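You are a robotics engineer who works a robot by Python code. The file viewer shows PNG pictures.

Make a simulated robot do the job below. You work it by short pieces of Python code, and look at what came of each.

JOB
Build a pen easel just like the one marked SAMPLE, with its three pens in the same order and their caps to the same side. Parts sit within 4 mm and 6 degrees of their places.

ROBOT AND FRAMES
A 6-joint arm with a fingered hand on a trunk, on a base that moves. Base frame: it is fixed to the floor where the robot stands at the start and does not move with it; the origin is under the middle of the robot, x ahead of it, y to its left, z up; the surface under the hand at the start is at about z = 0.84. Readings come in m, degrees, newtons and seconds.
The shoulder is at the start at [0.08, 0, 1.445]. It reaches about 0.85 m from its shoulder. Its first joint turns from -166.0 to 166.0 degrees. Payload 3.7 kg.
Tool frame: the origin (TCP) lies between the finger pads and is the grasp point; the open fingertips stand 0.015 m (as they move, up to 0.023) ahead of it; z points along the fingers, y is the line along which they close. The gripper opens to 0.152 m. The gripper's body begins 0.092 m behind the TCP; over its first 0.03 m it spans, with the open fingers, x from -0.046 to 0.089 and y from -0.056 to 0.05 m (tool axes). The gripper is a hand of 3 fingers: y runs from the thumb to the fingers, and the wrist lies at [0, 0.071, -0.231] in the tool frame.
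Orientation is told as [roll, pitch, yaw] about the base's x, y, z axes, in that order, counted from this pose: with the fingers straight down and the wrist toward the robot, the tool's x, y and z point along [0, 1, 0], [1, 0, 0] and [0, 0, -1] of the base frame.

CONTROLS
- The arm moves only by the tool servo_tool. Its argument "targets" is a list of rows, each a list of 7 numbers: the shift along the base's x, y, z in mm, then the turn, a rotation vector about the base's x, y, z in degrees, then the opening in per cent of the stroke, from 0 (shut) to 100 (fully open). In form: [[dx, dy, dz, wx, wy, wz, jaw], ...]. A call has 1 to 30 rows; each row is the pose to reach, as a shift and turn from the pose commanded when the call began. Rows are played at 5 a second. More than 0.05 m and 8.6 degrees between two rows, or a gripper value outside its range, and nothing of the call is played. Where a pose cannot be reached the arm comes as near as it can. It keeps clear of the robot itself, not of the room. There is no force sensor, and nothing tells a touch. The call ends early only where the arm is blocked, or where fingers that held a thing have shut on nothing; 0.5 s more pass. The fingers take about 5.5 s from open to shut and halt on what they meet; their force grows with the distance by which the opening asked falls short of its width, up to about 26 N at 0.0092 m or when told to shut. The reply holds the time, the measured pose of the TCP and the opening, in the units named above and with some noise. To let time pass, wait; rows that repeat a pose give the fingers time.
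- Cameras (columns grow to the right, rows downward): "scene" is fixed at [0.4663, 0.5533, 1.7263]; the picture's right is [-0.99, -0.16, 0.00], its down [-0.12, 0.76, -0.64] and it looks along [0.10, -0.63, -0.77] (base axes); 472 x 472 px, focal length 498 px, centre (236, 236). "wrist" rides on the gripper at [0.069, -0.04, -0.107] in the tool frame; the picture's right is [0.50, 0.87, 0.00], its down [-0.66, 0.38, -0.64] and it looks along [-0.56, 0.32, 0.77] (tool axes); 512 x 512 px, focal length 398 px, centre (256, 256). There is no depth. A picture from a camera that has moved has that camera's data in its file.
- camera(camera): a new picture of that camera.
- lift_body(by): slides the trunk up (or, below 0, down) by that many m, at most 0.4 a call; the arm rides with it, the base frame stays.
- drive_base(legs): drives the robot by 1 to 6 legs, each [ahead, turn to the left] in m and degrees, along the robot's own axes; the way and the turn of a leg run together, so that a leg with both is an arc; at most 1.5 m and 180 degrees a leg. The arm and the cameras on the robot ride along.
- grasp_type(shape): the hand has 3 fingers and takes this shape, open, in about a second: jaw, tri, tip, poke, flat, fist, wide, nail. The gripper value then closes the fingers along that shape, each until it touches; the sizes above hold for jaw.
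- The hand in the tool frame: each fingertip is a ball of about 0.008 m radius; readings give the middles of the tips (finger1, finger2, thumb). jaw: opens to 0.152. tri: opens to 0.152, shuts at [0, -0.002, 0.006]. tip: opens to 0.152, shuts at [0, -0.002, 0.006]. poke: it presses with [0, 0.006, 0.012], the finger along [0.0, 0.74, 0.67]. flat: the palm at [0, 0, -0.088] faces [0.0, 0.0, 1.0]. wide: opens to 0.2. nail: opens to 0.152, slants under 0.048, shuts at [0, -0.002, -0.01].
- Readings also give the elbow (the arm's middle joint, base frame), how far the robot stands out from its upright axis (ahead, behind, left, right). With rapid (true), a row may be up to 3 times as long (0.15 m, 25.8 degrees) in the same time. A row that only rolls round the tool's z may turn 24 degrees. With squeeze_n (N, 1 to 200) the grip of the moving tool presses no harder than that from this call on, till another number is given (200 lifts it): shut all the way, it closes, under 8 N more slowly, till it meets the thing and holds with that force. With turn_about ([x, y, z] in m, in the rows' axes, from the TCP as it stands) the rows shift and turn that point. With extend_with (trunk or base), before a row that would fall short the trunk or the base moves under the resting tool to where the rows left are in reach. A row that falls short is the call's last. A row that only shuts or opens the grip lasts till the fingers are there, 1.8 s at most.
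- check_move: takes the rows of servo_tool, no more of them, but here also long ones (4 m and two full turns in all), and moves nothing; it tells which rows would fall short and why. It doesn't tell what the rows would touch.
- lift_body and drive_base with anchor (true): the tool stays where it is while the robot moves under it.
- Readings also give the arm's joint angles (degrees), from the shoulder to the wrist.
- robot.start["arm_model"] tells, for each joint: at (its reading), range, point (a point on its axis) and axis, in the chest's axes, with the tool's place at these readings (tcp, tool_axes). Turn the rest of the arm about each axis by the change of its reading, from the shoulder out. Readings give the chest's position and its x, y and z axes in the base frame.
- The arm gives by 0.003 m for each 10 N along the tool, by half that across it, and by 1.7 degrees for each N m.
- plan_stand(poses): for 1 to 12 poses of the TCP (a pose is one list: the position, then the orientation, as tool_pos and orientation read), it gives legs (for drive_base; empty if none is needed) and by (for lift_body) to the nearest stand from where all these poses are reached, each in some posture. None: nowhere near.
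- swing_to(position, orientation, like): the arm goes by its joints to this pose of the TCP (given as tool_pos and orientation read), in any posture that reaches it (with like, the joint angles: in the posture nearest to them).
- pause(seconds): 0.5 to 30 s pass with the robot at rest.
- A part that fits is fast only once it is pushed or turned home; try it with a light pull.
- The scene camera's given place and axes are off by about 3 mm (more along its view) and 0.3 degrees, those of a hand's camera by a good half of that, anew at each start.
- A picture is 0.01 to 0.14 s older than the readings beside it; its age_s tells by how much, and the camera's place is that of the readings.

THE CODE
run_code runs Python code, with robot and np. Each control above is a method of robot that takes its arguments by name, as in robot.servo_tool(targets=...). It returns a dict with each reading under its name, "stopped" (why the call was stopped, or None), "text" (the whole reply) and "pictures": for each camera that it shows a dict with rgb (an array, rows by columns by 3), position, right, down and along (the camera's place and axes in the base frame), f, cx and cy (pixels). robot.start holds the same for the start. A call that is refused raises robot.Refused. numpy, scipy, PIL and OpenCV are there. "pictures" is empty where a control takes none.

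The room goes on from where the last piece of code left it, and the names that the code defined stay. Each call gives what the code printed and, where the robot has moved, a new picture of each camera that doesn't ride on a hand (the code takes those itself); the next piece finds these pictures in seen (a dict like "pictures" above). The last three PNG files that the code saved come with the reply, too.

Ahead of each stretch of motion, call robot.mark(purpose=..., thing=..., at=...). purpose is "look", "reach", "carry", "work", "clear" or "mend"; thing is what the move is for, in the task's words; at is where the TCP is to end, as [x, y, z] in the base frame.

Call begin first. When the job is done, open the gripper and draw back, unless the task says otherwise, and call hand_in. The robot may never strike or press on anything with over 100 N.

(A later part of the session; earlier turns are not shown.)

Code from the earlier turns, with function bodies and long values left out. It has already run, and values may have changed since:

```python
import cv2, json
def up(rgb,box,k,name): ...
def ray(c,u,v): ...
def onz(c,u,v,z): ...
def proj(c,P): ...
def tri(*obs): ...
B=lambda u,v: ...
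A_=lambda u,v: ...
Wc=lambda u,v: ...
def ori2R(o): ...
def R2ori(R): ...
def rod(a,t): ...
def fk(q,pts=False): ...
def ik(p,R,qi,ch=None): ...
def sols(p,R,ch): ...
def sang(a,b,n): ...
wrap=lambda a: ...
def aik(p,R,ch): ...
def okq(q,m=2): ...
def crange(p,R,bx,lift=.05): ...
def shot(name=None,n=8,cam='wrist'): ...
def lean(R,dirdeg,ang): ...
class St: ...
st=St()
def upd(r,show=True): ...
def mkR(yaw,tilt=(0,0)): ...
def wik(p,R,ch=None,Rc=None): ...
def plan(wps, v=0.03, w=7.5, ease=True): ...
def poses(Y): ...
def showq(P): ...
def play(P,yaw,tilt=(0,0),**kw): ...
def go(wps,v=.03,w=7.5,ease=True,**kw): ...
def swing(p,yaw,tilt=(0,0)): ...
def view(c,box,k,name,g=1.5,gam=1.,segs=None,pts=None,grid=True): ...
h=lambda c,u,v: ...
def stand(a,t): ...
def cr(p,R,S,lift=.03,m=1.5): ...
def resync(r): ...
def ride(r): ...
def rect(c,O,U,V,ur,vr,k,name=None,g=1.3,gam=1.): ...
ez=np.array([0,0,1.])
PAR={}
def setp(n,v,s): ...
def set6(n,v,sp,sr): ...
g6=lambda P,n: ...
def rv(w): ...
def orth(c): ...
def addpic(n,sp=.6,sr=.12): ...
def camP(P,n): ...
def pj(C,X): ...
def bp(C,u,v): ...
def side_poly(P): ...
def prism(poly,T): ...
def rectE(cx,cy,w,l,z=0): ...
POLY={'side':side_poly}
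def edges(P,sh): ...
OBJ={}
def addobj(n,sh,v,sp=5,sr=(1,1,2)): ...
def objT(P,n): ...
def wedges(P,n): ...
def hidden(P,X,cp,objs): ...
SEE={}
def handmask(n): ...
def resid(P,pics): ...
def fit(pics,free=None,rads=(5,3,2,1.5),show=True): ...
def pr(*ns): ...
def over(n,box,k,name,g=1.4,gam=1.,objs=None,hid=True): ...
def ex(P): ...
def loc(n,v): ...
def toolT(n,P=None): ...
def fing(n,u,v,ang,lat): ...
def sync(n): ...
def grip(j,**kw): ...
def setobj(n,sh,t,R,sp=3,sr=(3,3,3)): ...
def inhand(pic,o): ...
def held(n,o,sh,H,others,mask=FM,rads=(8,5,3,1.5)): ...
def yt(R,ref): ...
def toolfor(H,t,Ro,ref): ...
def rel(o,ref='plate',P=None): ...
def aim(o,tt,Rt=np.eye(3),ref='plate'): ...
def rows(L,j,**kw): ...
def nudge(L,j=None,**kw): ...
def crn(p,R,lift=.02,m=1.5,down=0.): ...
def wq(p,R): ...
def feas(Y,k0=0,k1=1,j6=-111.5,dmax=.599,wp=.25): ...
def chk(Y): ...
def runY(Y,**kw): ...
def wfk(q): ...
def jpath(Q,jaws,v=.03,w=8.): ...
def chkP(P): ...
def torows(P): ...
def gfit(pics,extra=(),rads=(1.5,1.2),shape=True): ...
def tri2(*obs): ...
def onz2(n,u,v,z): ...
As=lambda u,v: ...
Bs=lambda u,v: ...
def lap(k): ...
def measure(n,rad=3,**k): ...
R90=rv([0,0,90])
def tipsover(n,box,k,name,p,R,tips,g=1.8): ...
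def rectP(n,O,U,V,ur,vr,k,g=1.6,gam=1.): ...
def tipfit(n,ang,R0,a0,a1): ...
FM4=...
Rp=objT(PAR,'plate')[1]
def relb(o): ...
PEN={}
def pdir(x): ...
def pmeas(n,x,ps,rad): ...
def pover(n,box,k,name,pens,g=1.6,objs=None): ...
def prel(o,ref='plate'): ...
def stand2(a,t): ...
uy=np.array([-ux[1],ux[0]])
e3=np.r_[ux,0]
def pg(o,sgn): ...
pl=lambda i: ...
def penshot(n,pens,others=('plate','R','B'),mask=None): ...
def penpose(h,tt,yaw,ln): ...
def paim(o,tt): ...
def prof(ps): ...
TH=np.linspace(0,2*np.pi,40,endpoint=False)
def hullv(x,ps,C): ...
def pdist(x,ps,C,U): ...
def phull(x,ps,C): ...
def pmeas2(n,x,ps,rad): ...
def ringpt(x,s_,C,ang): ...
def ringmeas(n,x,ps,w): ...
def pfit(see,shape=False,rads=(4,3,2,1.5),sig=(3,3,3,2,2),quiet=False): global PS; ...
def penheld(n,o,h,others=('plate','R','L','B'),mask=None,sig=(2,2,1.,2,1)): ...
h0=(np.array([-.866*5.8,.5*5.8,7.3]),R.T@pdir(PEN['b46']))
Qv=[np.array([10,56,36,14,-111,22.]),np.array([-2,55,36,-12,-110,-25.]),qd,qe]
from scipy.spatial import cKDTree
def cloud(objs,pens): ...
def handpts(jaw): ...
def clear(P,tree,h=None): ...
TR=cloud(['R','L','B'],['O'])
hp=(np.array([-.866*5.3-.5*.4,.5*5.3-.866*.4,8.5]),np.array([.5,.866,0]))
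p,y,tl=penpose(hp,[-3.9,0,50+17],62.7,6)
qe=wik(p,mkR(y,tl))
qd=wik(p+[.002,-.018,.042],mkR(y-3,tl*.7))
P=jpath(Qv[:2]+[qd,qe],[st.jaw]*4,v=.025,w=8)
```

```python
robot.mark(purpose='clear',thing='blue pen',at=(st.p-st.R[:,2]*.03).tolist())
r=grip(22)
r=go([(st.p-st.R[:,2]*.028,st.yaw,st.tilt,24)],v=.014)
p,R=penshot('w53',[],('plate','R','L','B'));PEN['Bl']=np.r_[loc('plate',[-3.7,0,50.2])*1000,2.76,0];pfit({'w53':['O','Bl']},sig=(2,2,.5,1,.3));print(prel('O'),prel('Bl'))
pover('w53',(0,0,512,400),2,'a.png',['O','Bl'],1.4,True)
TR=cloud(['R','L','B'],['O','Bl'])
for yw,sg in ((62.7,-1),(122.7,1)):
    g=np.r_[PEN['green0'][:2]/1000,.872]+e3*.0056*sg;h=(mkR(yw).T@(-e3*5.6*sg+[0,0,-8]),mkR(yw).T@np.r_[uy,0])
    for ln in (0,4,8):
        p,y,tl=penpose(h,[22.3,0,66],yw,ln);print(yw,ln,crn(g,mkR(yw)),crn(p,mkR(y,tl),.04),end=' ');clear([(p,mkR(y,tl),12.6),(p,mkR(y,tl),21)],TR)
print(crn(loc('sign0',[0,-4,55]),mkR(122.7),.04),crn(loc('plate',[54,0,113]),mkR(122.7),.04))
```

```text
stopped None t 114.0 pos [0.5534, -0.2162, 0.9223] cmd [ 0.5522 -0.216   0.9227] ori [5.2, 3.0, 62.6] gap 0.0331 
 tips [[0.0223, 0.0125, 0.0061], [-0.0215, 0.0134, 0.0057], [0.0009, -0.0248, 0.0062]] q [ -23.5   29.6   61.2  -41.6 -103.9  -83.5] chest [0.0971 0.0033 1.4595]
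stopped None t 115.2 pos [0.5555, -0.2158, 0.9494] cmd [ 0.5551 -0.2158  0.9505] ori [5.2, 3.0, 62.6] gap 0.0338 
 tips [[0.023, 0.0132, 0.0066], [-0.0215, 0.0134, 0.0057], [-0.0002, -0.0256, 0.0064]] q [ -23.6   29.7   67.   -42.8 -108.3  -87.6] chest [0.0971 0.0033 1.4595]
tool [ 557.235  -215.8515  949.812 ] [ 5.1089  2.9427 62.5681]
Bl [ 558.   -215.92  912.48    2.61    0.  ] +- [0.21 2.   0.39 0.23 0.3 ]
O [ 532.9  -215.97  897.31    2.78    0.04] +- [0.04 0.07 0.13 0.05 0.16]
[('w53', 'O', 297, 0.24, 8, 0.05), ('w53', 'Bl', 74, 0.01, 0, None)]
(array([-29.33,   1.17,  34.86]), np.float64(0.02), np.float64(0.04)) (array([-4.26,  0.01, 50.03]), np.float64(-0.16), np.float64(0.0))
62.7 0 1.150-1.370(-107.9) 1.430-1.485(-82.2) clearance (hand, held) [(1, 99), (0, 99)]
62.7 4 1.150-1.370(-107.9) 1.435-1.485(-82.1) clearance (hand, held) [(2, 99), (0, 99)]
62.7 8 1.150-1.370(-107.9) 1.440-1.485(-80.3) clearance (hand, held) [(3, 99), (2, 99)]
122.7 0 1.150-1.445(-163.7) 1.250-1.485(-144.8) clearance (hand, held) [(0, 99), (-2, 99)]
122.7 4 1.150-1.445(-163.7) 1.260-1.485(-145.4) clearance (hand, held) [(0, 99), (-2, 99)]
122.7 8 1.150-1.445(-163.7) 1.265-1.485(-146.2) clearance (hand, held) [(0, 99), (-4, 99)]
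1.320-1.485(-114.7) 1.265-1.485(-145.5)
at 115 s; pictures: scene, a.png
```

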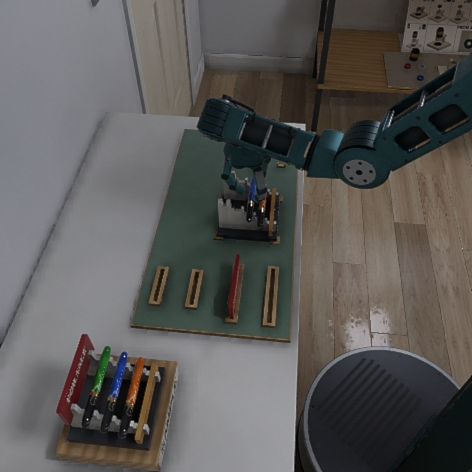

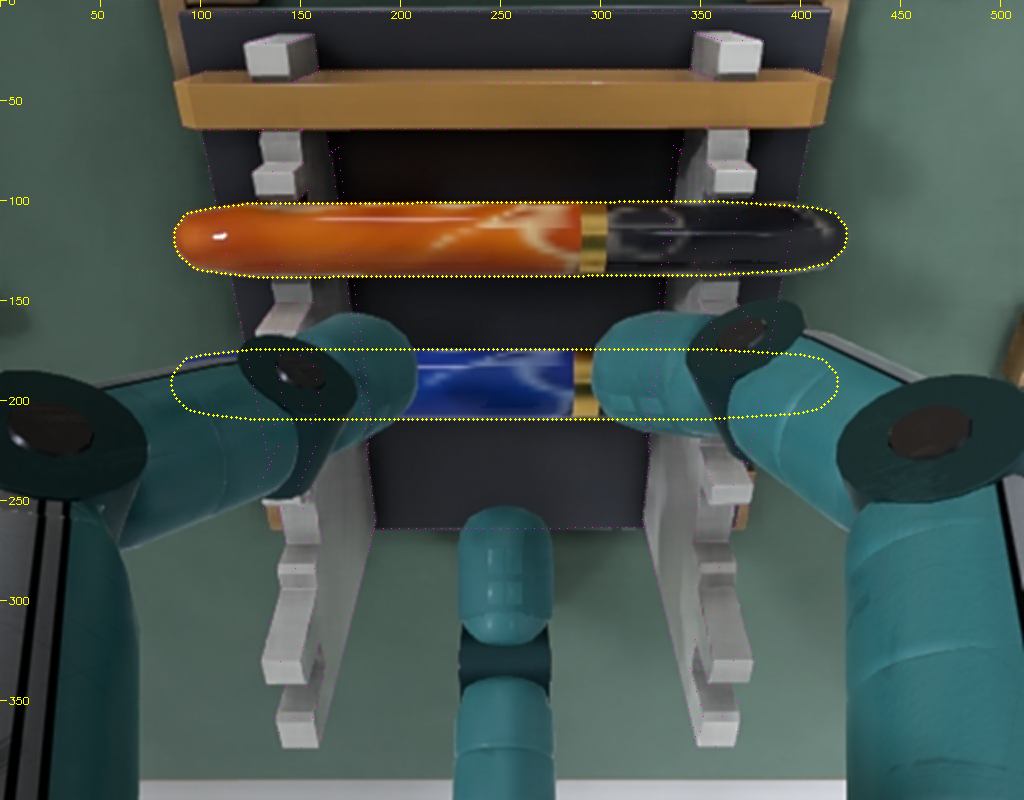

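```python
sync('w53')
gg=np.r_[PEN['green0'][:2]/1000,.872]-e3*.006
robot.mark(purpose='reach',thing='green pen',at=gg.tolist())
Y=plan([(np.array([.553,-.232,.978]),62.7,st.tilt*.6,24),(gg+[0,0,.127],62.7,(0,0),25)]);assert chk(Y);clear(poses(Y),TR);print(min(wik(a,b)[4] for a,b,c in poses(Y)))
r=runY(Y)
r=robot.lift_body(by=-.105);ride(r)
PEN['g54']=PEN['green0'].copy();p,R=penshot('w54',['g54'],());print('pen from tool',PEN['g54'][:3]-p)
pover('w54',(0,0,512,340),2,'a.png',['g54'],1.4)
```

```text
rows 10 max step 0.029 1.6
every row is in reach
fingertips at the last pose, as now bent (base frame): [[0.545, -0.408, 0.993], [0.585, -0.429, 0.993], [0.548, -0.454, 0.993]]
clearance (hand, held) [(26, 99), (27, 99), (25, 99), (36, 99), (57, 99), (70, 99), (88, 99), (109, 99), (125, 99), (133, 99)]
-110.36440726531814
stopped None t 117.6 pos [0.5597, -0.4314, 0.9963] cmd [ 0.5611 -0.4305  0.999 ] ori [0.2, 0.1, 63.1] gap 0.0354 
 tips [[0.023, 0.0132, 0.0066], [-0.0229, 0.0126, 0.0061], [0.0007, -0.027, 0.0061]] q [ -0.2  48.   43.4 -39.6 -85.  -98.6] chest [0.0972 0.0032 1.4595]
stopped None t 119.4 pos [0.5594, -0.4304, 0.893] cmd [ 0.5623 -0.4303  0.8945] ori [0.1, 0.2, 63.1] gap 0.0354 
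 tips [[0.023, 0.0132, 0.0066], [-0.0229, 0.0126, 0.0061], [0.0007, -0.027, 0.0061]] q [ -0.2  47.9  43.4 -39.7 -84.9 -98.5] chest [0.0983 0.0034 1.3549]
tool [ 561.3277 -430.7065  892.867 ] [ 0.2547  0.1813 63.0008]
g54 [ 567.46 -430.51  861.59    2.92    0.01] +- [0.31 0.19 0.5  0.22 0.2 ]
[('w54', 'g54', 93, 0.44, 3, 0.05)]
pen from tool [  6.1347   0.1948 -31.2743]
at 119 s; pictures: scene, a.png
```

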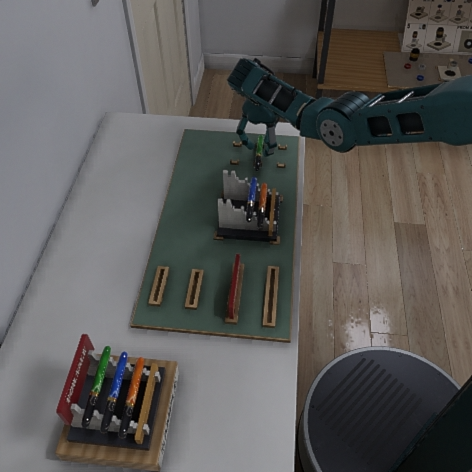

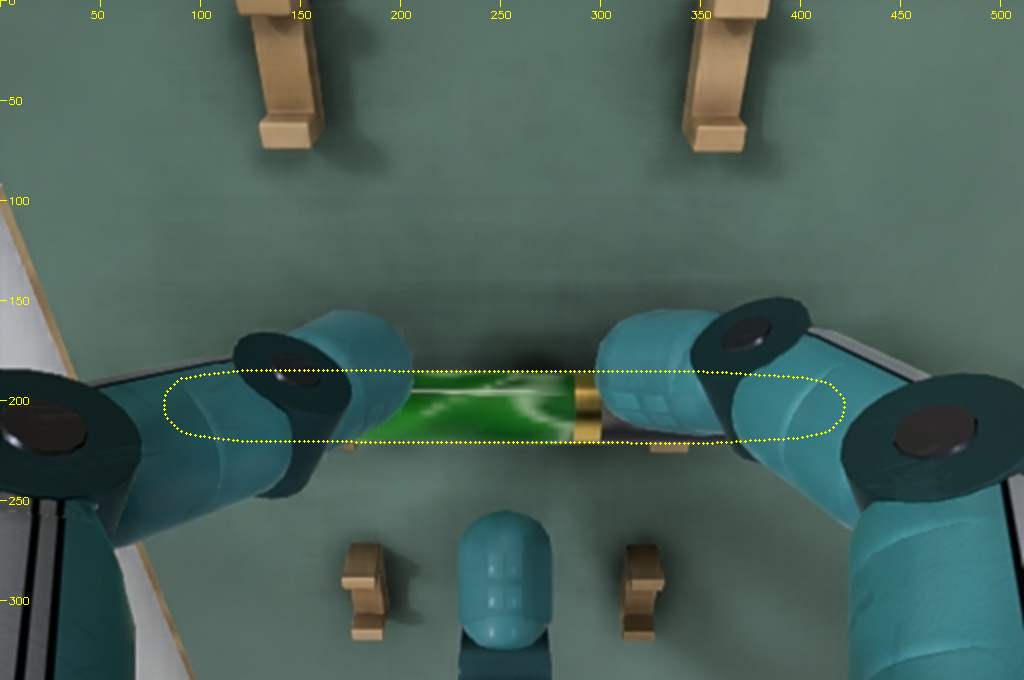

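```python
r=go([(st.p+[-.001,.0001,-.0213],62.8,(0,0),25)],v=.012)
PEN['g55']=PEN['green0'].copy();p,R=penshot('w55',[],());pfit({'w55':['g55']},sig=(2,2,.1,1,.1),rads=(6,4,2,1.5));d=PEN['g55'][:3]-p;print(d)
assert abs(d[0]-5.6)<2 and abs(d[2]+8)<2
r=grip(12.6,squeeze_n=8)
robot.mark(purpose='carry',thing='green pen',at=pl(2).tolist())
r=robot.lift_body(by=.108);ride(r)
h0=(np.array([-.866*5.3,.5*5.3,8.3]),np.array([.5,.866,0]))
h2=penheld('w56','gA',h0,(),sig=(2,2,.3,1,.5))
pover('w56',(0,0,512,340),2,'a.png',['gA'],1.4)
```

```text
stopped None t 120.5 pos [0.5578, -0.4292, 0.8729] cmd [ 0.5613 -0.4302  0.8732] ori [0.1, 0.2, 63.1] gap 0.0354 
 tips [[0.023, 0.0132, 0.0066], [-0.0229, 0.0126, 0.0061], [0.0007, -0.027, 0.0061]] q [ -0.2  48.5  37.7 -40.1 -81.  -95.3] chest [0.0985 0.0032 1.3549]
tool [ 560.8102 -431.2206  873.4977] [ 0.1475  0.1787 62.9809]
g55 [ 567.93 -431.81  863.38    2.96    0.01] +- [0.08 0.08 0.1  0.13 0.1 ]
[('w55', 'g55', 120, 0.35, 8, 0.04)]
[  7.1152  -0.585  -10.1141]
Traceback (most recent call last):
  File "code86", line 4, in <module>
    assert abs(d[0]-5.6)<2 and abs(d[2]+8)<2
           ^^^^^^^^^^^^^^^^^^^^^^^^^^^^^^^^^
AssertionError
at 120 s; pictures: scene
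```

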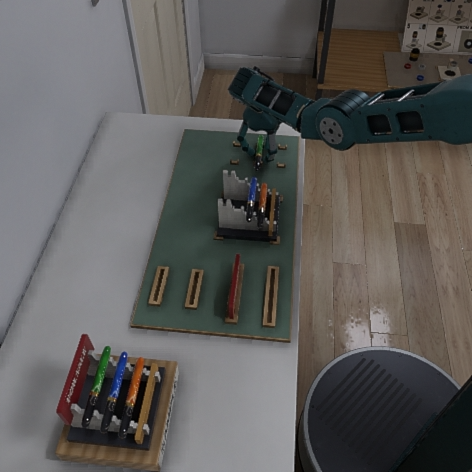

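```python
p=st.p+[.0008,0,-.0015]
r=play([(p,st.R,22.5),(p,st.R,12.6)],st.yaw,st.tilt,squeeze_n=8)
assert .019<r['finger_gap']<.026
robot.mark(purpose='carry',thing='green pen',at=pl(2).tolist())
r=robot.lift_body(by=.105);ride(r)
h0=(np.array([-.866*5.3,.5*5.3,8.3]),np.array([.5,.866,0]))
h2=penheld('w56','gA',h0,(),sig=(2,2,.3,1,.5))
pover('w56',(0,0,512,340),2,'a.png',['gA'],1.4)
```

```text
stopped None t 121.7 pos [0.56, -0.4307, 0.8707] cmd [ 0.5621 -0.4302  0.8717] ori [0.2, 0.2, 63.1] gap 0.021 
 tips [[0.0151, 0.0088, 0.0051], [-0.0171, 0.0099, 0.0062], [-0.0007, -0.017, 0.006]] q [ -0.2  49.1  36.2 -40.2 -80.2 -94.6] chest [0.0985 0.0033 1.3549]
stopped None t 123.5 pos [0.5599, -0.4303, 0.9764] cmd [ 0.561  -0.4298  0.9762] ori [0.2, 0.2, 63.1] gap 0.021 
 tips [[0.0128, 0.0081, 0.0043], [-0.0159, 0.0089, 0.0058], [-0.0003, -0.016, 0.0056]] q [ -0.2  49.1  36.1 -40.2 -80.2 -94.5] chest [0.0975 0.0037 1.4595]
tool [ 561.4475 -431.3665  974.861 ] [ 0.214   0.1162 63.0483]
gA [ 568.12 -431.6   966.44    3.28   -0.  ] +- [0.25 0.14 0.29 0.4  0.46]
[('w56', 'gA', 59, 0.2, 3, 0.01)]
in hand (array([-6.0803,  2.8363,  8.3944]), array([0.5036, 0.864 , 0.0001])) rel (array([  -4.54, -215.9 ,  104.  ]), np.float64(0.52), np.float64(-0.0))
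at 123 s; pictures: scene, a.png
```

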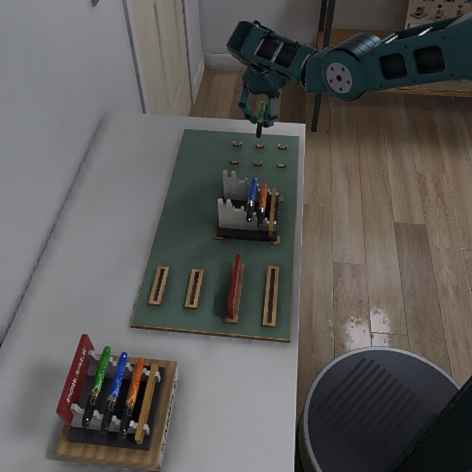

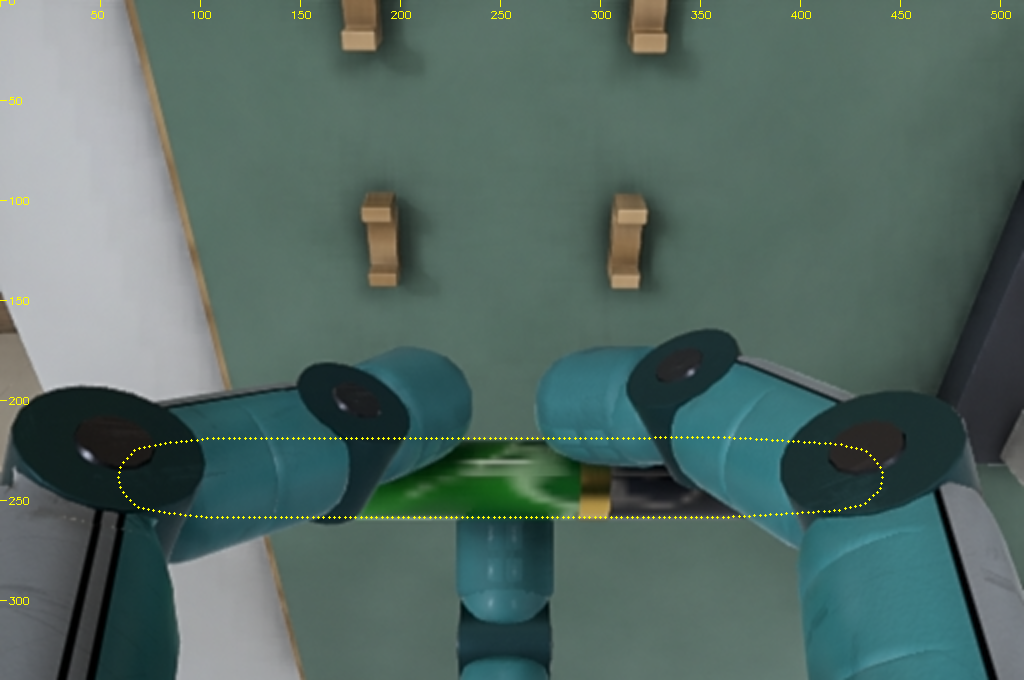

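```python
hp=(np.array([-.866*5.95-.5*.6,.5*5.95-.866*.6,7.4]),np.array([.5,.866,0]))
sync('w56')
p,y,tl=penpose(hp,[22,0,66+17],62.7,7);print(p,y,tl)
Y=plan([(np.array([.571,-.31,.988]),y,tl*.6,st.jaw),(p+[0,-.016,.028],y,tl*.9,st.jaw),(p,y,tl,st.jaw)],v=.025);assert chk(Y);clear(poses(Y)+[(p-[0,0,.017],mkR(y,tl),22)],TR,hp);print(min(wik(a,b)[4] for a,b,c in poses(Y)))
r=runY(Y)
h2=penheld('w57','gB',hp,sig=(2,2,.5,1,.5))
pfit({'w57':['O','Bl']},sig=(2,2,.5,1,.3));print(prel('O'),prel('Bl'))
pover('w57',(0,0,512,420),2,'a.png',['gB','O','Bl'],1.5,True)
```

```text
[ 0.5792 -0.2143  0.9535] 62.761505428054946 [-0.3343  6.992 ]
rows 12 max step 0.023 0.8
every row is in reach
fingertips at the last pose, as now bent (base frame): [[0.569, -0.2, 0.951], [0.595, -0.213, 0.946], [0.569, -0.228, 0.95]]
clearance (hand, held) [(122, 85), (107, 72), (89, 60), (73, 49), (59, 38), (48, 35), (29, 32), (18, 29), (17, 25), (25, 17), (22, 9), (17, 8), (0, 0)]
-108.91529198798096
stopped None t 126.4 pos [0.5775, -0.2131, 0.9544] cmd [ 0.5792 -0.2143  0.9535] ori [6.2, 3.2, 63.2] gap 0.0199 
 tips [[0.0132, 0.0081, 0.0047], [-0.0159, 0.0089, 0.0058], [-0.0003, -0.016, 0.0056]] q [ -24.6   34.9   58.1  -42.2 -106.7  -85.3] chest [0.0973 0.0039 1.4595]
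tool [ 578.726  -212.9737  953.5707] [ 6.0477  3.2167 63.1383]
gB [ 583.38 -213.52  945.49    2.67    0.34] +- [0.33 0.14 0.49 0.33 0.47]
[('w57', 'gB', 47, 0.04, 5, -0.15)]
in hand (array([-5.2171,  2.0695,  7.4691]), array([ 0.496 ,  0.8683, -0.0024])) rel (array([21.21,  1.18, 83.04]), np.float64(-0.09), np.float64(0.34))
Bl [ 557.78 -216.1   913.02    2.58    0.07] +- [0.04 0.07 0.13 0.06 0.16]
O [ 533.04 -215.99  897.27    2.77    0.17] +- [0.02 0.06 0.13 0.03 0.16]
[('w57', 'O', 292, 0.24, 8, -0.1), ('w57', 'Bl', 271, 0.25, 8, -0.09)]
(array([-29.19,   1.14,  34.82]), np.float64(0.01), np.float64(0.17)) (array([-4.48, -0.16, 50.57]), np.float64(-0.19), np.float64(0.07))
at 126 s; pictures: scene, a.png
```

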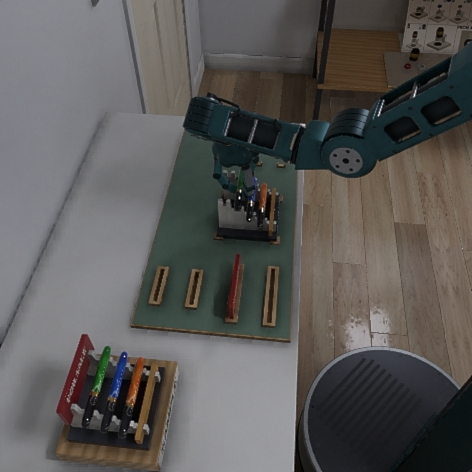

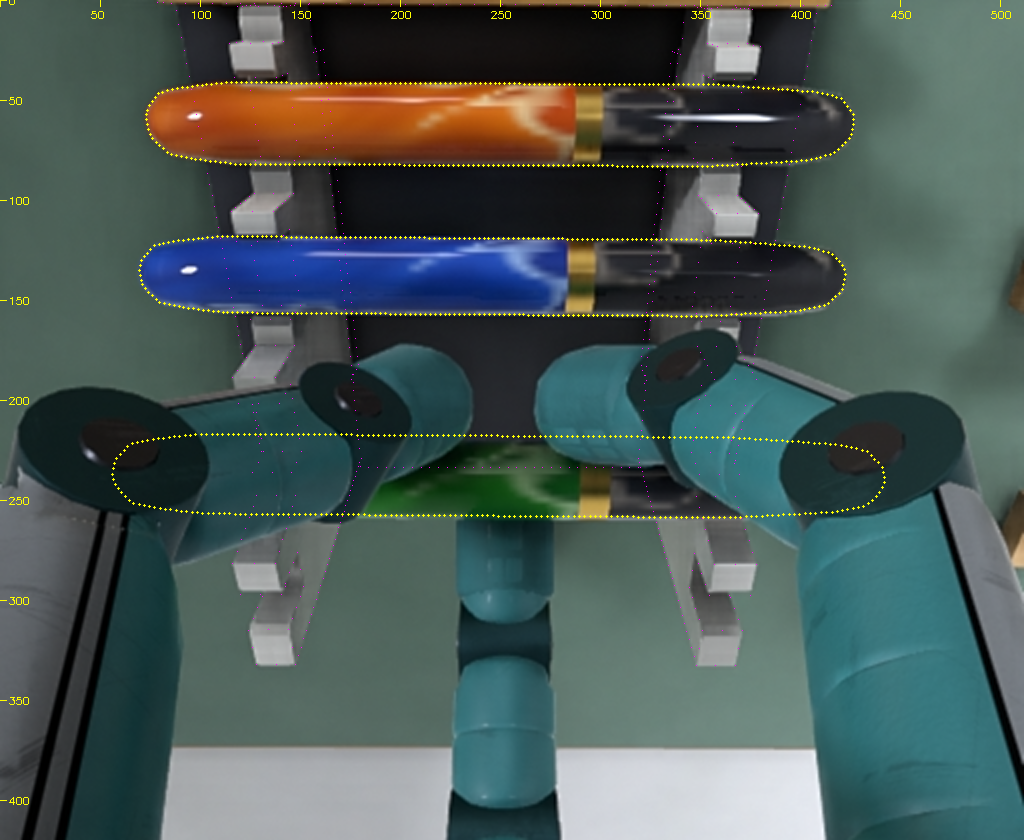

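```python
r=go([(*paim('gB',[22.2,0,75]),st.jaw),(*paim('gB',[22.2,0,66.3]),st.jaw)],v=.007)
h2=penheld('w58','gC',hp,sig=(2,2,.5,1,.5))
pover('w58',(0,0,512,420),2,'a.png',['gC','O','Bl'],1.5,True)
p,R=toolT('w58');clear([(p/1000,R,j) for j in (12.6,18,20,22)],TR)
```

```text
stopped None t 127.8 pos [0.5787, -0.2135, 0.9385] cmd [ 0.5802 -0.2154  0.9368] ori [5.9, 3.7, 63.2] gap 0.02 
 tips [[0.0138, 0.0079, 0.0051], [-0.0159, 0.0089, 0.0058], [-0.0003, -0.016, 0.0056]] q [ -24.7   35.8   52.9  -41.8 -103.5  -82.1] chest [0.0973 0.004  1.4595]
tool [ 580.5046 -213.8051  937.3476] [ 5.7402  3.7284 63.0515]
gC [ 584.88 -214.35  929.24    3.38   -0.39] +- [0.32 0.13 0.49 0.33 0.47]
[('w58', 'gC', 47, 0.25, 5, -0.14)]
in hand (array([-4.9289,  2.0211,  7.5371]), array([0.5074, 0.8617, 0.0014])) rel (array([22.67,  0.28, 66.79]), np.float64(0.62), np.float64(-0.39))
clearance (hand, held) [(3, 99), (2, 99), (2, 99), (2, 99)]
at 128 s; pictures: scene, a.png
```

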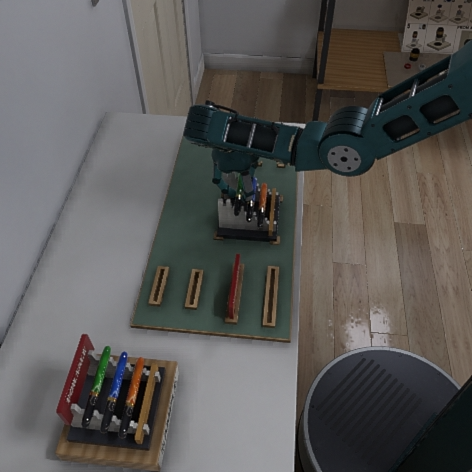

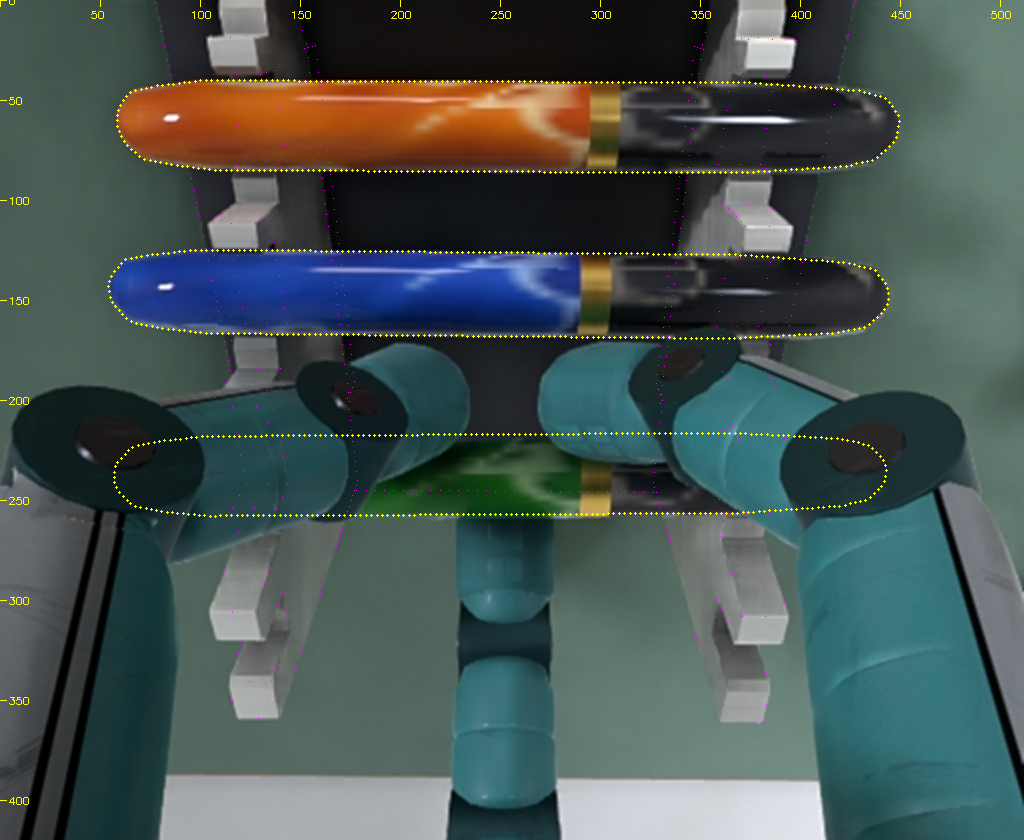

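```python
robot.mark(purpose='clear',thing='green pen',at=(st.p-st.R[:,2]*.04).tolist())
r=grip(22)
r=go([(st.p-st.R[:,2]*.04,st.yaw,st.tilt,24)],v=.016)
p,R=penshot('w59',[],('plate','R','L','B'));PEN['G']=np.r_[loc('plate',[22.3,0,66.4])*1000,2.76,0];pfit({'w59':['O','Bl','G']},sig=(2,2,.5,1,.3));print(prel('O'),prel('Bl'),prel('G'))
pover('w59',(0,0,512,400),2,'a.png',['O','Bl','G'],1.4,True)
sync('w59');TR=cloud(['R','L','B','sign0'],['O','Bl','G'])
gs=loc('sign0',[0,-4.4,45.5]);print(gs)
Y=plan([(np.array([.578,-.15,.99]),85,st.tilt*.5,25),(gs+[0,-.03,.06],119,(0,0),26),(gs+[0,-.003,.034],122.7,(0,0),26)]);ok=chk(Y);clear(poses(Y),TR);print(min(wik(a,b)[4] for a,b,c in poses(Y)))
```

```text
stopped None t 128.7 pos [0.5788, -0.2135, 0.9387] cmd [ 0.5802 -0.2154  0.9368] ori [5.9, 3.7, 63.2] gap 0.0335 
 tips [[0.0218, 0.0129, 0.0059], [-0.0213, 0.0117, 0.0052], [-0.0009, -0.0241, 0.0058]] q [ -24.7   35.7   53.   -41.8 -103.5  -82.1] chest [0.0973 0.004  1.4595]
stopped None t 130.1 pos [0.583, -0.2147, 0.9779] cmd [ 0.5851 -0.2149  0.9765] ori [5.9, 3.7, 63.2] gap 0.0359 
 tips [[0.0232, 0.0137, 0.0049], [-0.0236, 0.0124, 0.0064], [-0.0001, -0.0261, 0.0059]] q [ -24.8   35.9   61.6  -43.6 -110.   -88.2] chest [0.0973 0.0039 1.4595]
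tool [ 584.7711 -213.9986  978.1039] [ 5.9335  3.7841 63.0364]
Bl [ 557.83 -216.05  913.42    2.53   -0.03] +- [0.04 0.07 0.16 0.05 0.18]
G [ 584.71 -214.02  928.95    2.79    0.01] +- [0.2  1.31 0.43 0.18 0.3 ]
O [ 533.01 -215.91  897.73    2.71    0.06] +- [0.02 0.07 0.15 0.03 0.18]
[('w59', 'O', 294, 0.24, 8, 0.11), ('w59', 'Bl', 292, 0.24, 8, 0.02), ('w59', 'G', 86, 0.24, 0, None)]
(array([-29.22,   1.22,  35.28]), np.float64(-0.05), np.float64(0.06)) (array([-4.43, -0.12, 50.97]), np.float64(-0.23), np.float64(-0.03)) (array([22.52,  0.62, 66.5 ]), np.float64(0.03), np.float64(0.01))
[ 0.5662 -0.0007  0.8949]
rows 11 max step 0.029 7.4
every row is in reach
fingertips at the last pose, as now bent (base frame): [[0.538, -0.005, 0.922], [0.577, 0.02, 0.922], [0.579, -0.025, 0.922]]
clearance (hand, held) [(27, 99), (18, 99), (19, 99), (29, 99), (28, 99), (31, 99), (43, 99), (41, 99), (27, 99), (15, 99), (10, 99)]
-109.80925811694367
at 130 s; pictures: scene, a.png
```

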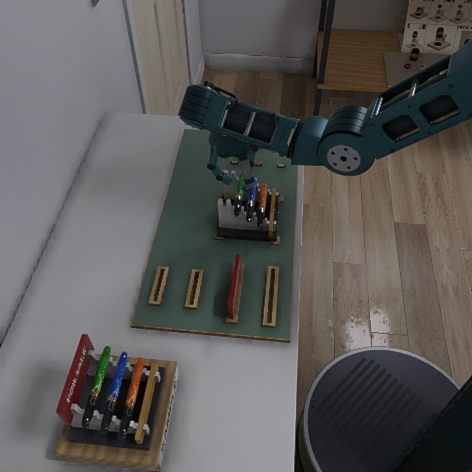

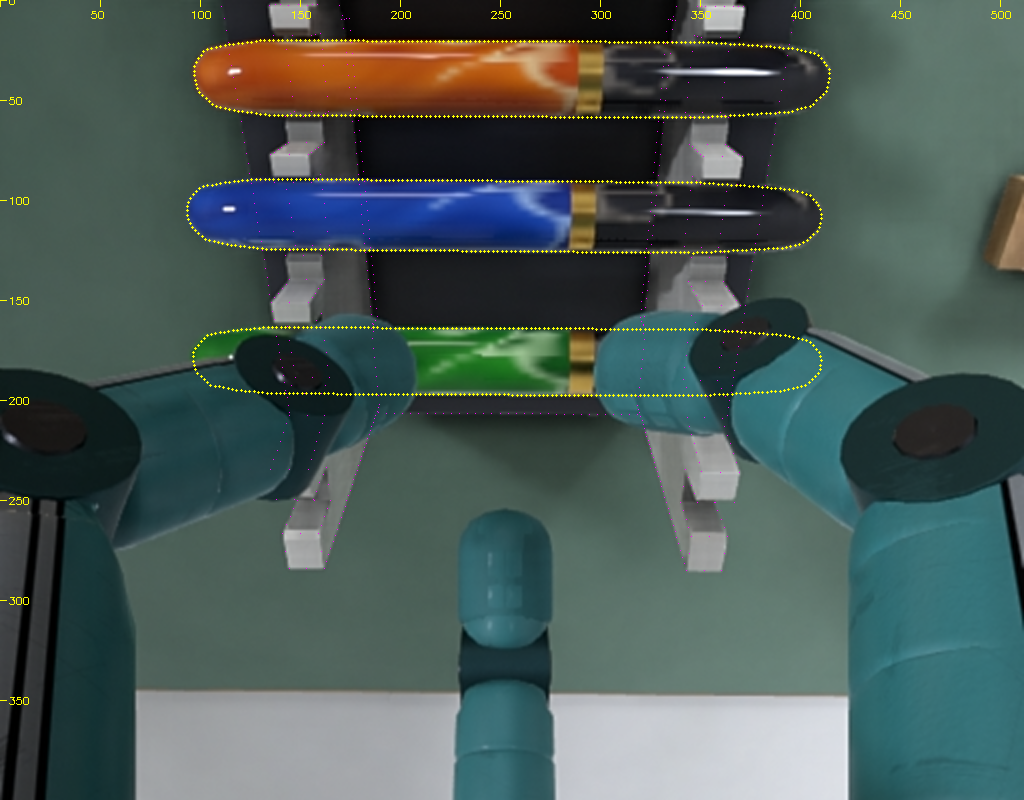

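```python
robot.mark(purpose='reach',thing='red sign',at=gs.tolist())
r=runY(Y)
p,R=penshot('w60',[],('sign0',))
over('w60',(0,0,512,512),2,'a.png');print({k:(len(v),round(float(np.median(np.abs(v))),2)) for k,v in resid(PAR,['w60']).items()})
```

```text
stopped None t 132.6 pos [0.5646, -0.0021, 0.9282] cmd [ 0.5662 -0.0037  0.9289] ori [0.3, 0.1, 123.0] gap 0.0384 
 tips [[0.0239, 0.0144, 0.0054], [-0.0235, 0.0137, 0.0057], [-0.0001, -0.0284, 0.0063]] q [ -52.5   14.1   88.3  -38.   -88.8 -111.3] chest [0.0972 0.004  1.4595]
tool [565.7539  -3.0813 927.9399] [  0.1106   0.2072 122.8895]
{('w60', 'sign0'): (132, 0.25)}
at 133 s; pictures: scene, a.png
```

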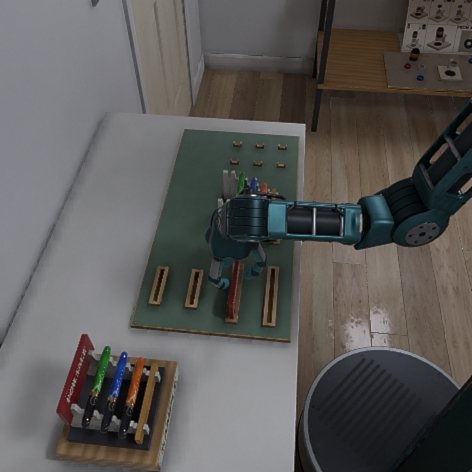

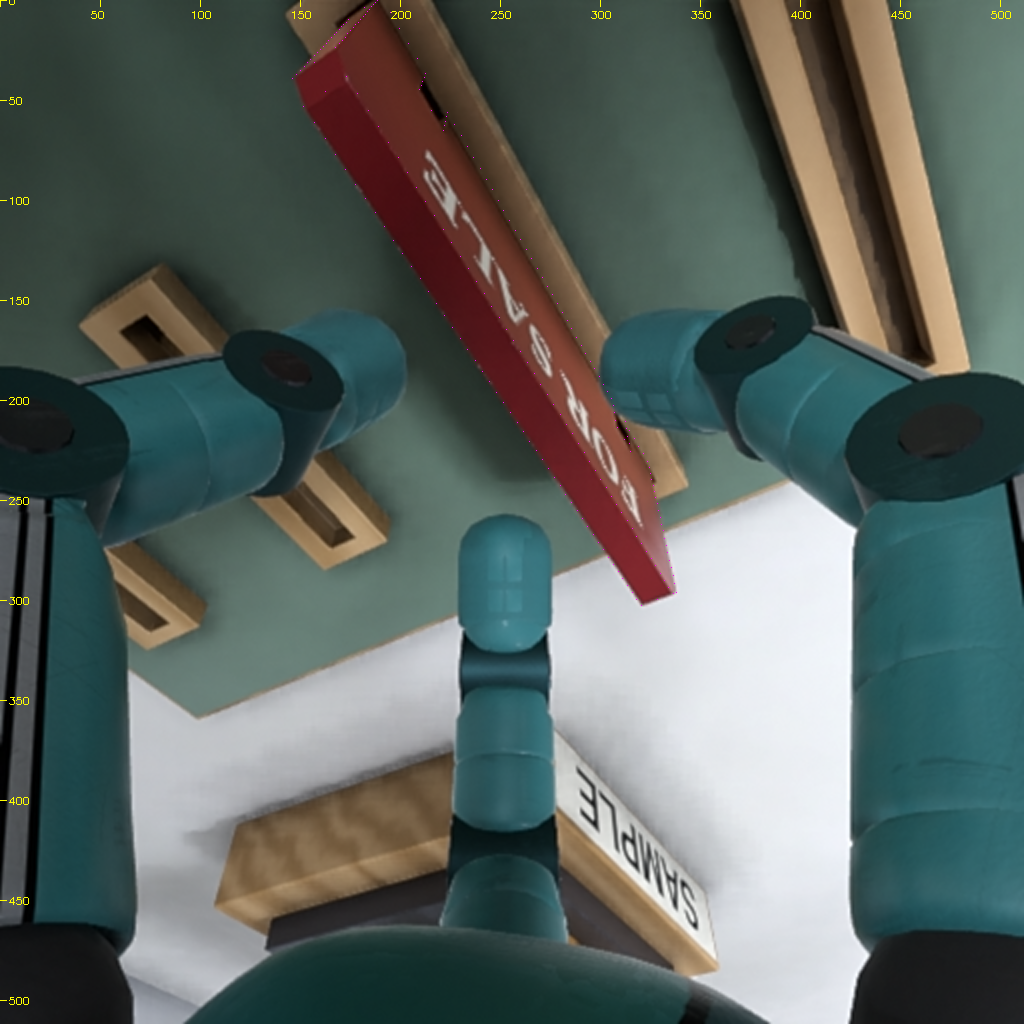

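```python
sync('w60')
r=go([(gs,122.7,(0,0),21)],v=.016)
r=grip(8.2,squeeze_n=10)
t,Ro=objT(PAR,'sign0');H=(st.R.T@(t-st.p*1000),st.R.T@Ro)
assert .010<r['finger_gap']<.018
robot.mark(purpose='carry',thing='red sign',at=loc('plate',[54,0,104]).tolist())
r=go([(st.p+[0,0,.013],st.yaw,st.tilt,st.jaw),(st.p+[.004,-.004,.035],st.yaw,st.tilt,st.jaw)],v=.012)
FM5=FM4
H=held('w61','sgA','sign',H,[],mask=FM5,rads=(12,8,5,3,1.5));print(H)
over('w61',(100,0,400,400),3,'a.png')
```

```text
stopped None t 133.8 pos [0.563, -0.0013, 0.8939] cmd [ 0.5662 -0.0007  0.8949] ori [0.2, -0.5, 122.8] gap 0.0308 
 tips [[0.0207, 0.011, 0.0061], [-0.0186, 0.0117, 0.0066], [-0.0003, -0.024, 0.0065]] q [ -52.5   14.    81.3  -37.7  -83.4 -106.9] chest [0.0973 0.004  1.4595]
stopped None t 135.1 pos [0.5632, -0.0013, 0.894] cmd [ 0.5662 -0.0007  0.8949] ori [0.2, -0.5, 122.8] gap 0.0145 
 tips [[0.0119, 0.0065, 0.0061], [-0.0105, 0.0058, 0.0037], [0.0002, -0.0113, 0.0034]] q [ -52.5   14.    81.4  -37.8  -83.3 -106.9] chest [0.0973 0.004  1.4594]
stopped None t 136.6 pos [0.5693, -0.0038, 0.9292] cmd [ 0.5702 -0.0047  0.9299] ori [0.1, -0.5, 122.8] gap 0.0155 
 tips [[0.0129, 0.0075, 0.0063], [-0.0106, 0.0071, 0.0037], [-0.0003, -0.0127, 0.0048]] q [ -51.7   14.7   87.8  -37.3  -88.5 -111.8] chest [0.0974 0.004  1.4595]
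{('w61', 'sgA'): (168, 0.21)}

 w61 [-0.01 -0.    0.03  0.   -0.    0.  ] +- [0.59 0.59 0.59 0.12 0.12 0.12] 
 sgA [564.71  -5.6  885.3   -1.2    0.18  92.43] +- [0.68 0.67 0.63 0.13 0.15 0.13] 
in-hand change [ 0.7342  0.0922 -1.0459] [-1.1997  0.5629 -0.275 ]
(array([ 4.3933,  2.1294, 44.4741]), array([[-0.5043,  0.8634,  0.0165],
       [ 0.8635,  0.5039,  0.0226],
       [ 0.0112,  0.0256, -0.9996]]))
at 137 s; pictures: scene, a.png
```

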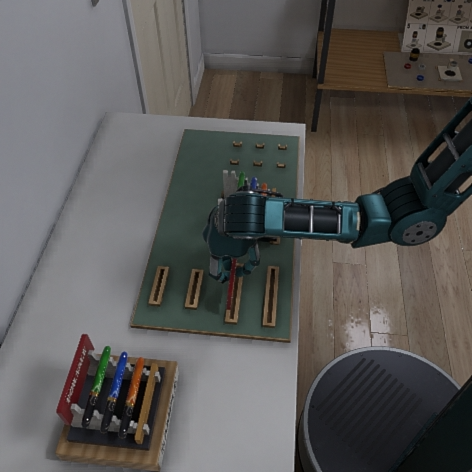

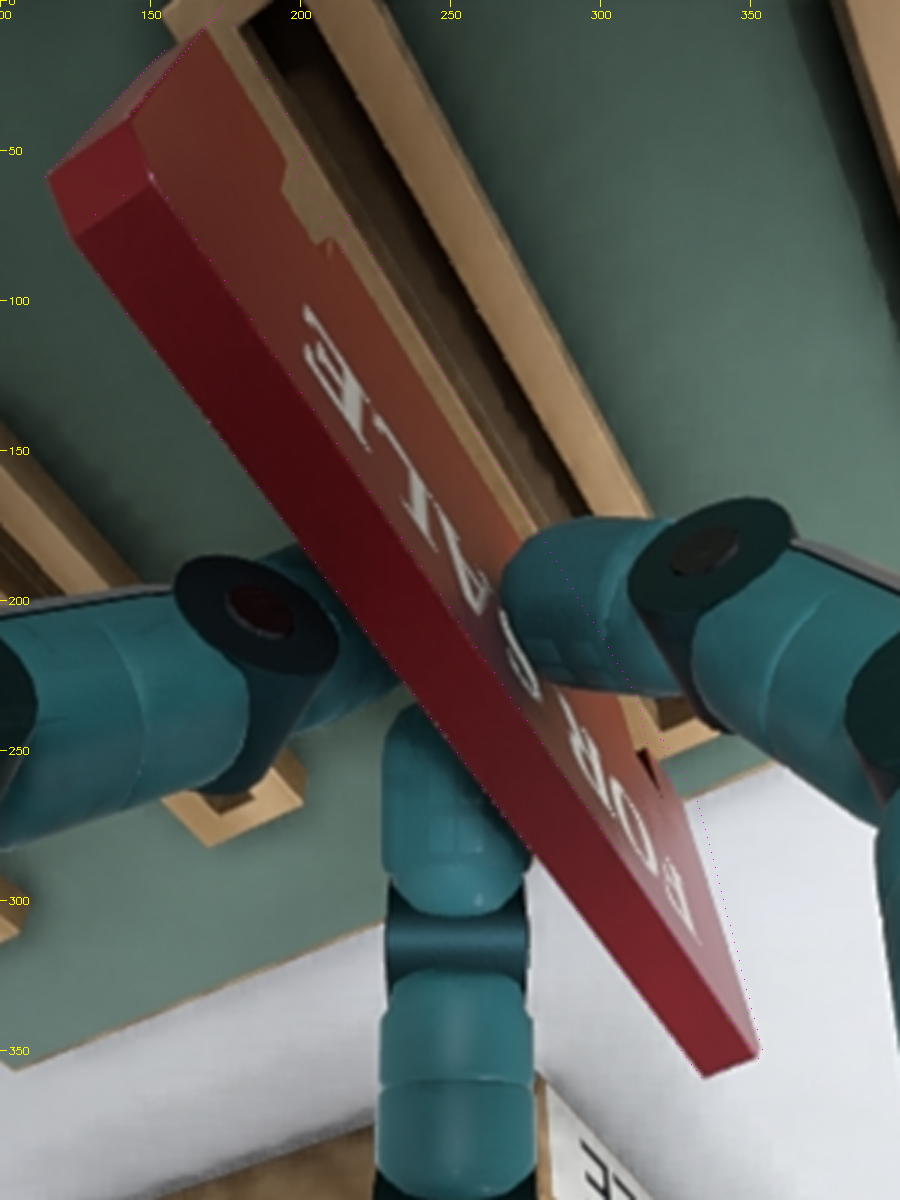

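```python
t,Ro=objT(PAR,'sgA');top=t+Ro@[0,0,55];Rn=Ro@rv([-2.3,0,0]);setobj('sgA','sign',top-Rn@[0,0,55],Rn,4,(4,4,4))
fit(['w61'],free=['w61','sgA','gn','gw','gc'],rads=(2.5,1.5,1.2));pr('sgA','gn','gw','gc');H=inhand('w61','sgA')
fit(['w51','w53','w57','w58','w59','w38','w39'],free=['w51','w53','w57','w58','w59','w38','w39','R','L','B'],rads=(1.5,),show=False);print(rel('R'),rel('L'),relb('B'))
def slots():
    t0,R0=objT(PAR,'plate');u=(PAR['ss0']+PAR['ss1'])/2-64
    return [R0.T@(loc(o,[u,0,79])*1000-t0) for o in ('R','L')]
print(slots());xs,ys,_=np.mean(slots(),0)
sync('w61');TR=cloud(['R','L','B'],['O','Bl','G'])
p,y,tl=toolfor(H,loc('plate',[xs,ys,93])*1000,Rp@R90,123);print(p,y,tl)
Y=plan([(np.array([.598,-.045,1.0]),y,tl*.5,st.jaw),(p+[-.005,.07,.018],y,tl,st.jaw),(p+[0,.012,.012],y,tl,st.jaw),(p,y,tl,st.jaw)],v=.022);assert chk(Y)
E=np.array([[u,w,0] for u in range(-65,66,2) for w in (-4,4)]);print([int(TR.query((E@H[1].T+H[0])@R.T+q*1000)[0].min()) for q,R,j in poses(Y)])
r=runY(Y)
H=held('w62','sgB','sign',H,['plate','R','L'],mask=FM5,rads=(6,4,2,1.5));print(relb('sgB'))
over('w62',(100,0,512,400),3,'a.png')
```

```text
{('w61', 'sgA'): (222, 0.11)}

 sgA [567.46  -5.09 885.44  -4.05  -0.19  92.51] +- [0.68 0.67 0.63 0.13 0.13 0.12] gn 14.11 +- 0.395; gw 9.235 +- 0.257; gc 4.009 +- 0.047; 
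(array([  0.3772, -44.8616,   0.7095]), array([-0.0667, -0.1756,  0.2508])) (array([ 0.3207, 45.0204,  0.6669]), array([-0.032 , -0.1334,  0.0922])) (array([-52.92,  -0.37,   2.43]), array([-0.21,  0.1 , -0.08]))
[array([ 50.0067, -44.5517,  79.8618]), array([50.0091, 45.1447, 79.7828])]
[ 0.6176 -0.213   0.9995] 122.94284815264552 [0.0612 4.328 ]
rows 14 max step 0.022 0.7
every row is in reach
fingertips at the last pose, as now bent (base frame): [[0.602, -0.214, 0.995], [0.622, -0.202, 0.995], [0.623, -0.224, 0.994]]
[79, 72, 62, 51, 41, 34, 21, 22, 23, 24, 22, 19, 11, 6]
stopped None t 139.9 pos [0.6163, -0.2128, 0.9996] cmd [ 0.6176 -0.213   0.9995] ori [3.5, -2.0, 122.9] gap 0.0133 
 tips [[0.0135, 0.0074, 0.0057], [-0.0106, 0.0071, 0.0037], [0.0, -0.0123, 0.0048]] q [ -23.    27.5   83.   -27.3  -83.5 -141.5] chest [0.0973 0.004  1.4595]
{('w62', 'plate'): (31, 0.2), ('w62', 'R'): (103, 0.2), ('w62', 'L'): (135, 0.23), ('w62', 'sgB'): (225, 0.13)}

 w62 [-1.41 -0.08 -0.72 -0.08 -0.05 -0.07] +- [0.21 0.17 0.21 0.05 0.05 0.05] 
 sgB [ 612.13 -212.05  955.37   -0.94    0.16   92.66] +- [0.07 0.07 0.25 0.09 0.06 0.04] 
in-hand change [-0.0876  0.0436  0.4784] [-0.5994 -0.0032  0.0696]
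(array([50.  ,  1.26, 92.93]), array([-0.17, -0.94, -0.11]))
at 140 s; pictures: scene, a.png
```

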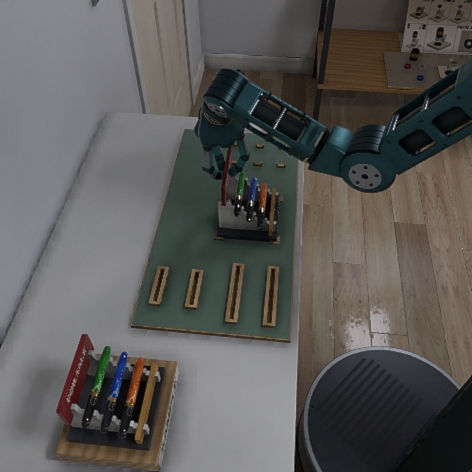

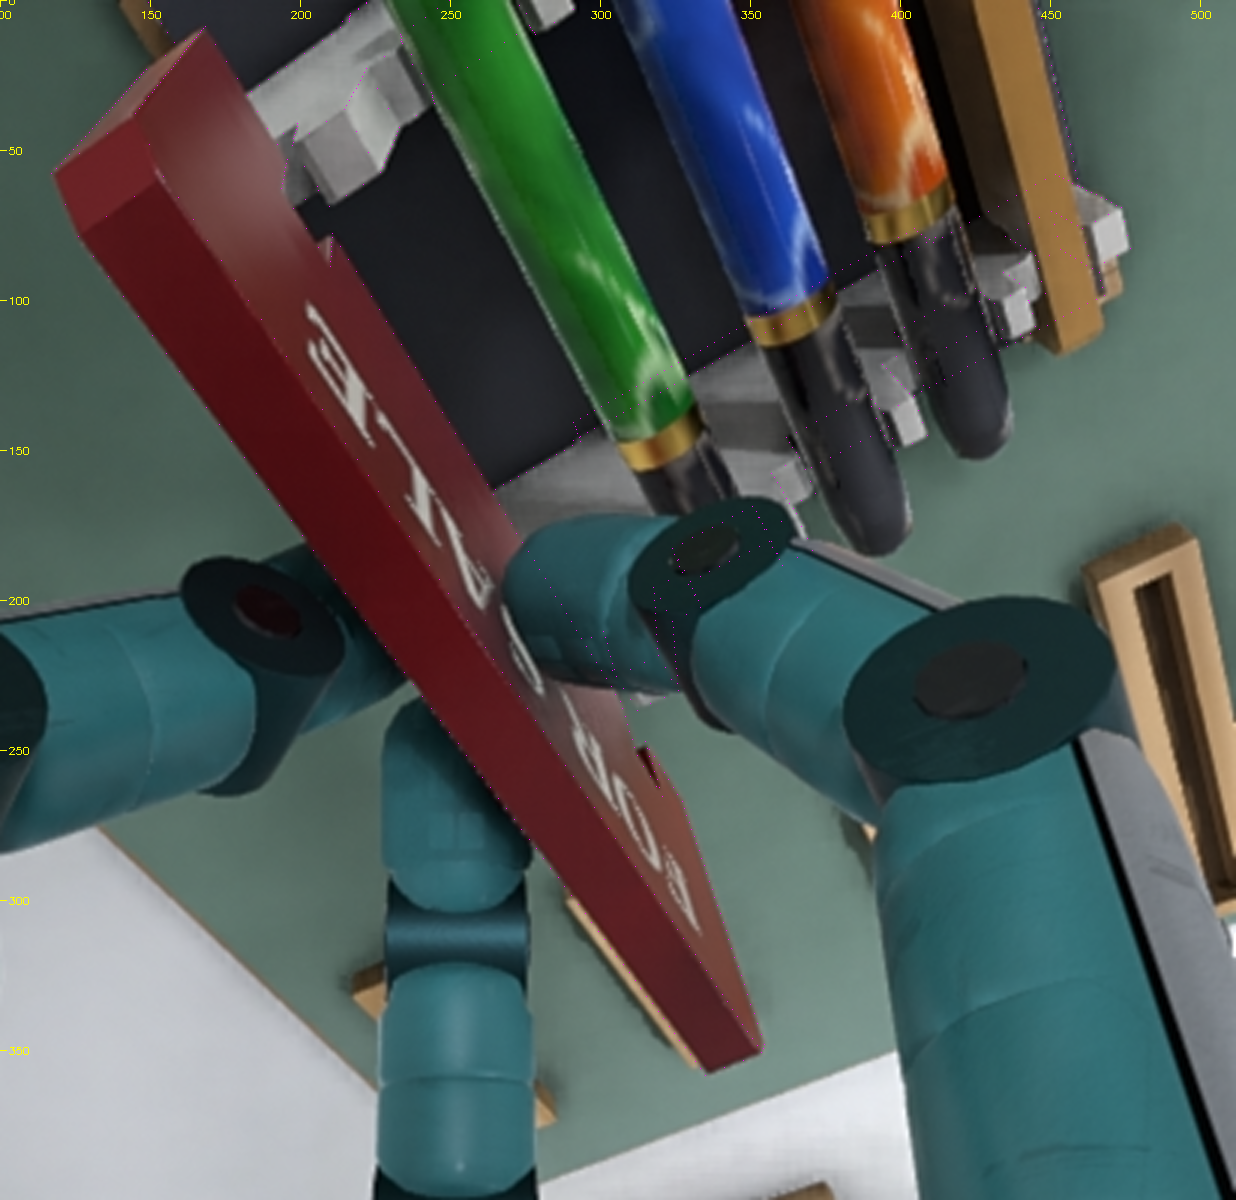

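```python
Rt=rv([0,-.2,0])@R90
r=go([(*aim('sgB',[50,.25,87],Rt),st.jaw),(*aim('sgB',[50,.25,75.5],Rt),st.jaw)],v=.007)
H=held('w63','sgC','sign',H,['plate','R','L'],mask=FM5,rads=(6,4,2,1.5));print(relb('sgC'))
over('w63',(150,0,270,120),8,'a.png',1.6)
c=shot('sc63',cam='scene',n=16);addpic('sc63');SEE['sc63']=['L','sgC'];over('sc63',(205,150,265,225),12,'b.png',1.8)
```

```text
stopped None t 141.4 pos [0.6166, -0.2137, 0.9815] cmd [ 0.6182 -0.2141  0.982 ] ori [3.8, -2.7, 122.8] gap 0.0141 
 tips [[0.0133, 0.0065, 0.0063], [-0.0099, 0.0066, 0.0036], [0.0005, -0.0127, 0.0037]] q [ -22.7   27.7   79.2  -27.1  -80.7 -140.4] chest [0.0973 0.004  1.4595]
{('w63', 'plate'): (36, 0.14), ('w63', 'R'): (124, 0.25), ('w63', 'L'): (149, 0.27), ('w63', 'sgC'): (220, 0.13)}

 w63 [ 0.85  0.97  0.68 -0.01 -0.03  0.03] +- [0.16 0.14 0.17 0.04 0.04 0.04] 
 sgC [ 613.74 -213.31  938.88   -2.38   -0.35   92.84] +- [0.05 0.07 0.22 0.08 0.06 0.04] 
in-hand change [-1.1117 -0.5477 -0.5386] [-2.0551 -0.1461  0.0885]
(array([51.54, -0.07, 76.43]), array([ 0.35, -2.38,  0.08]))
at 141 s; pictures: scene, a.png, b.png
```

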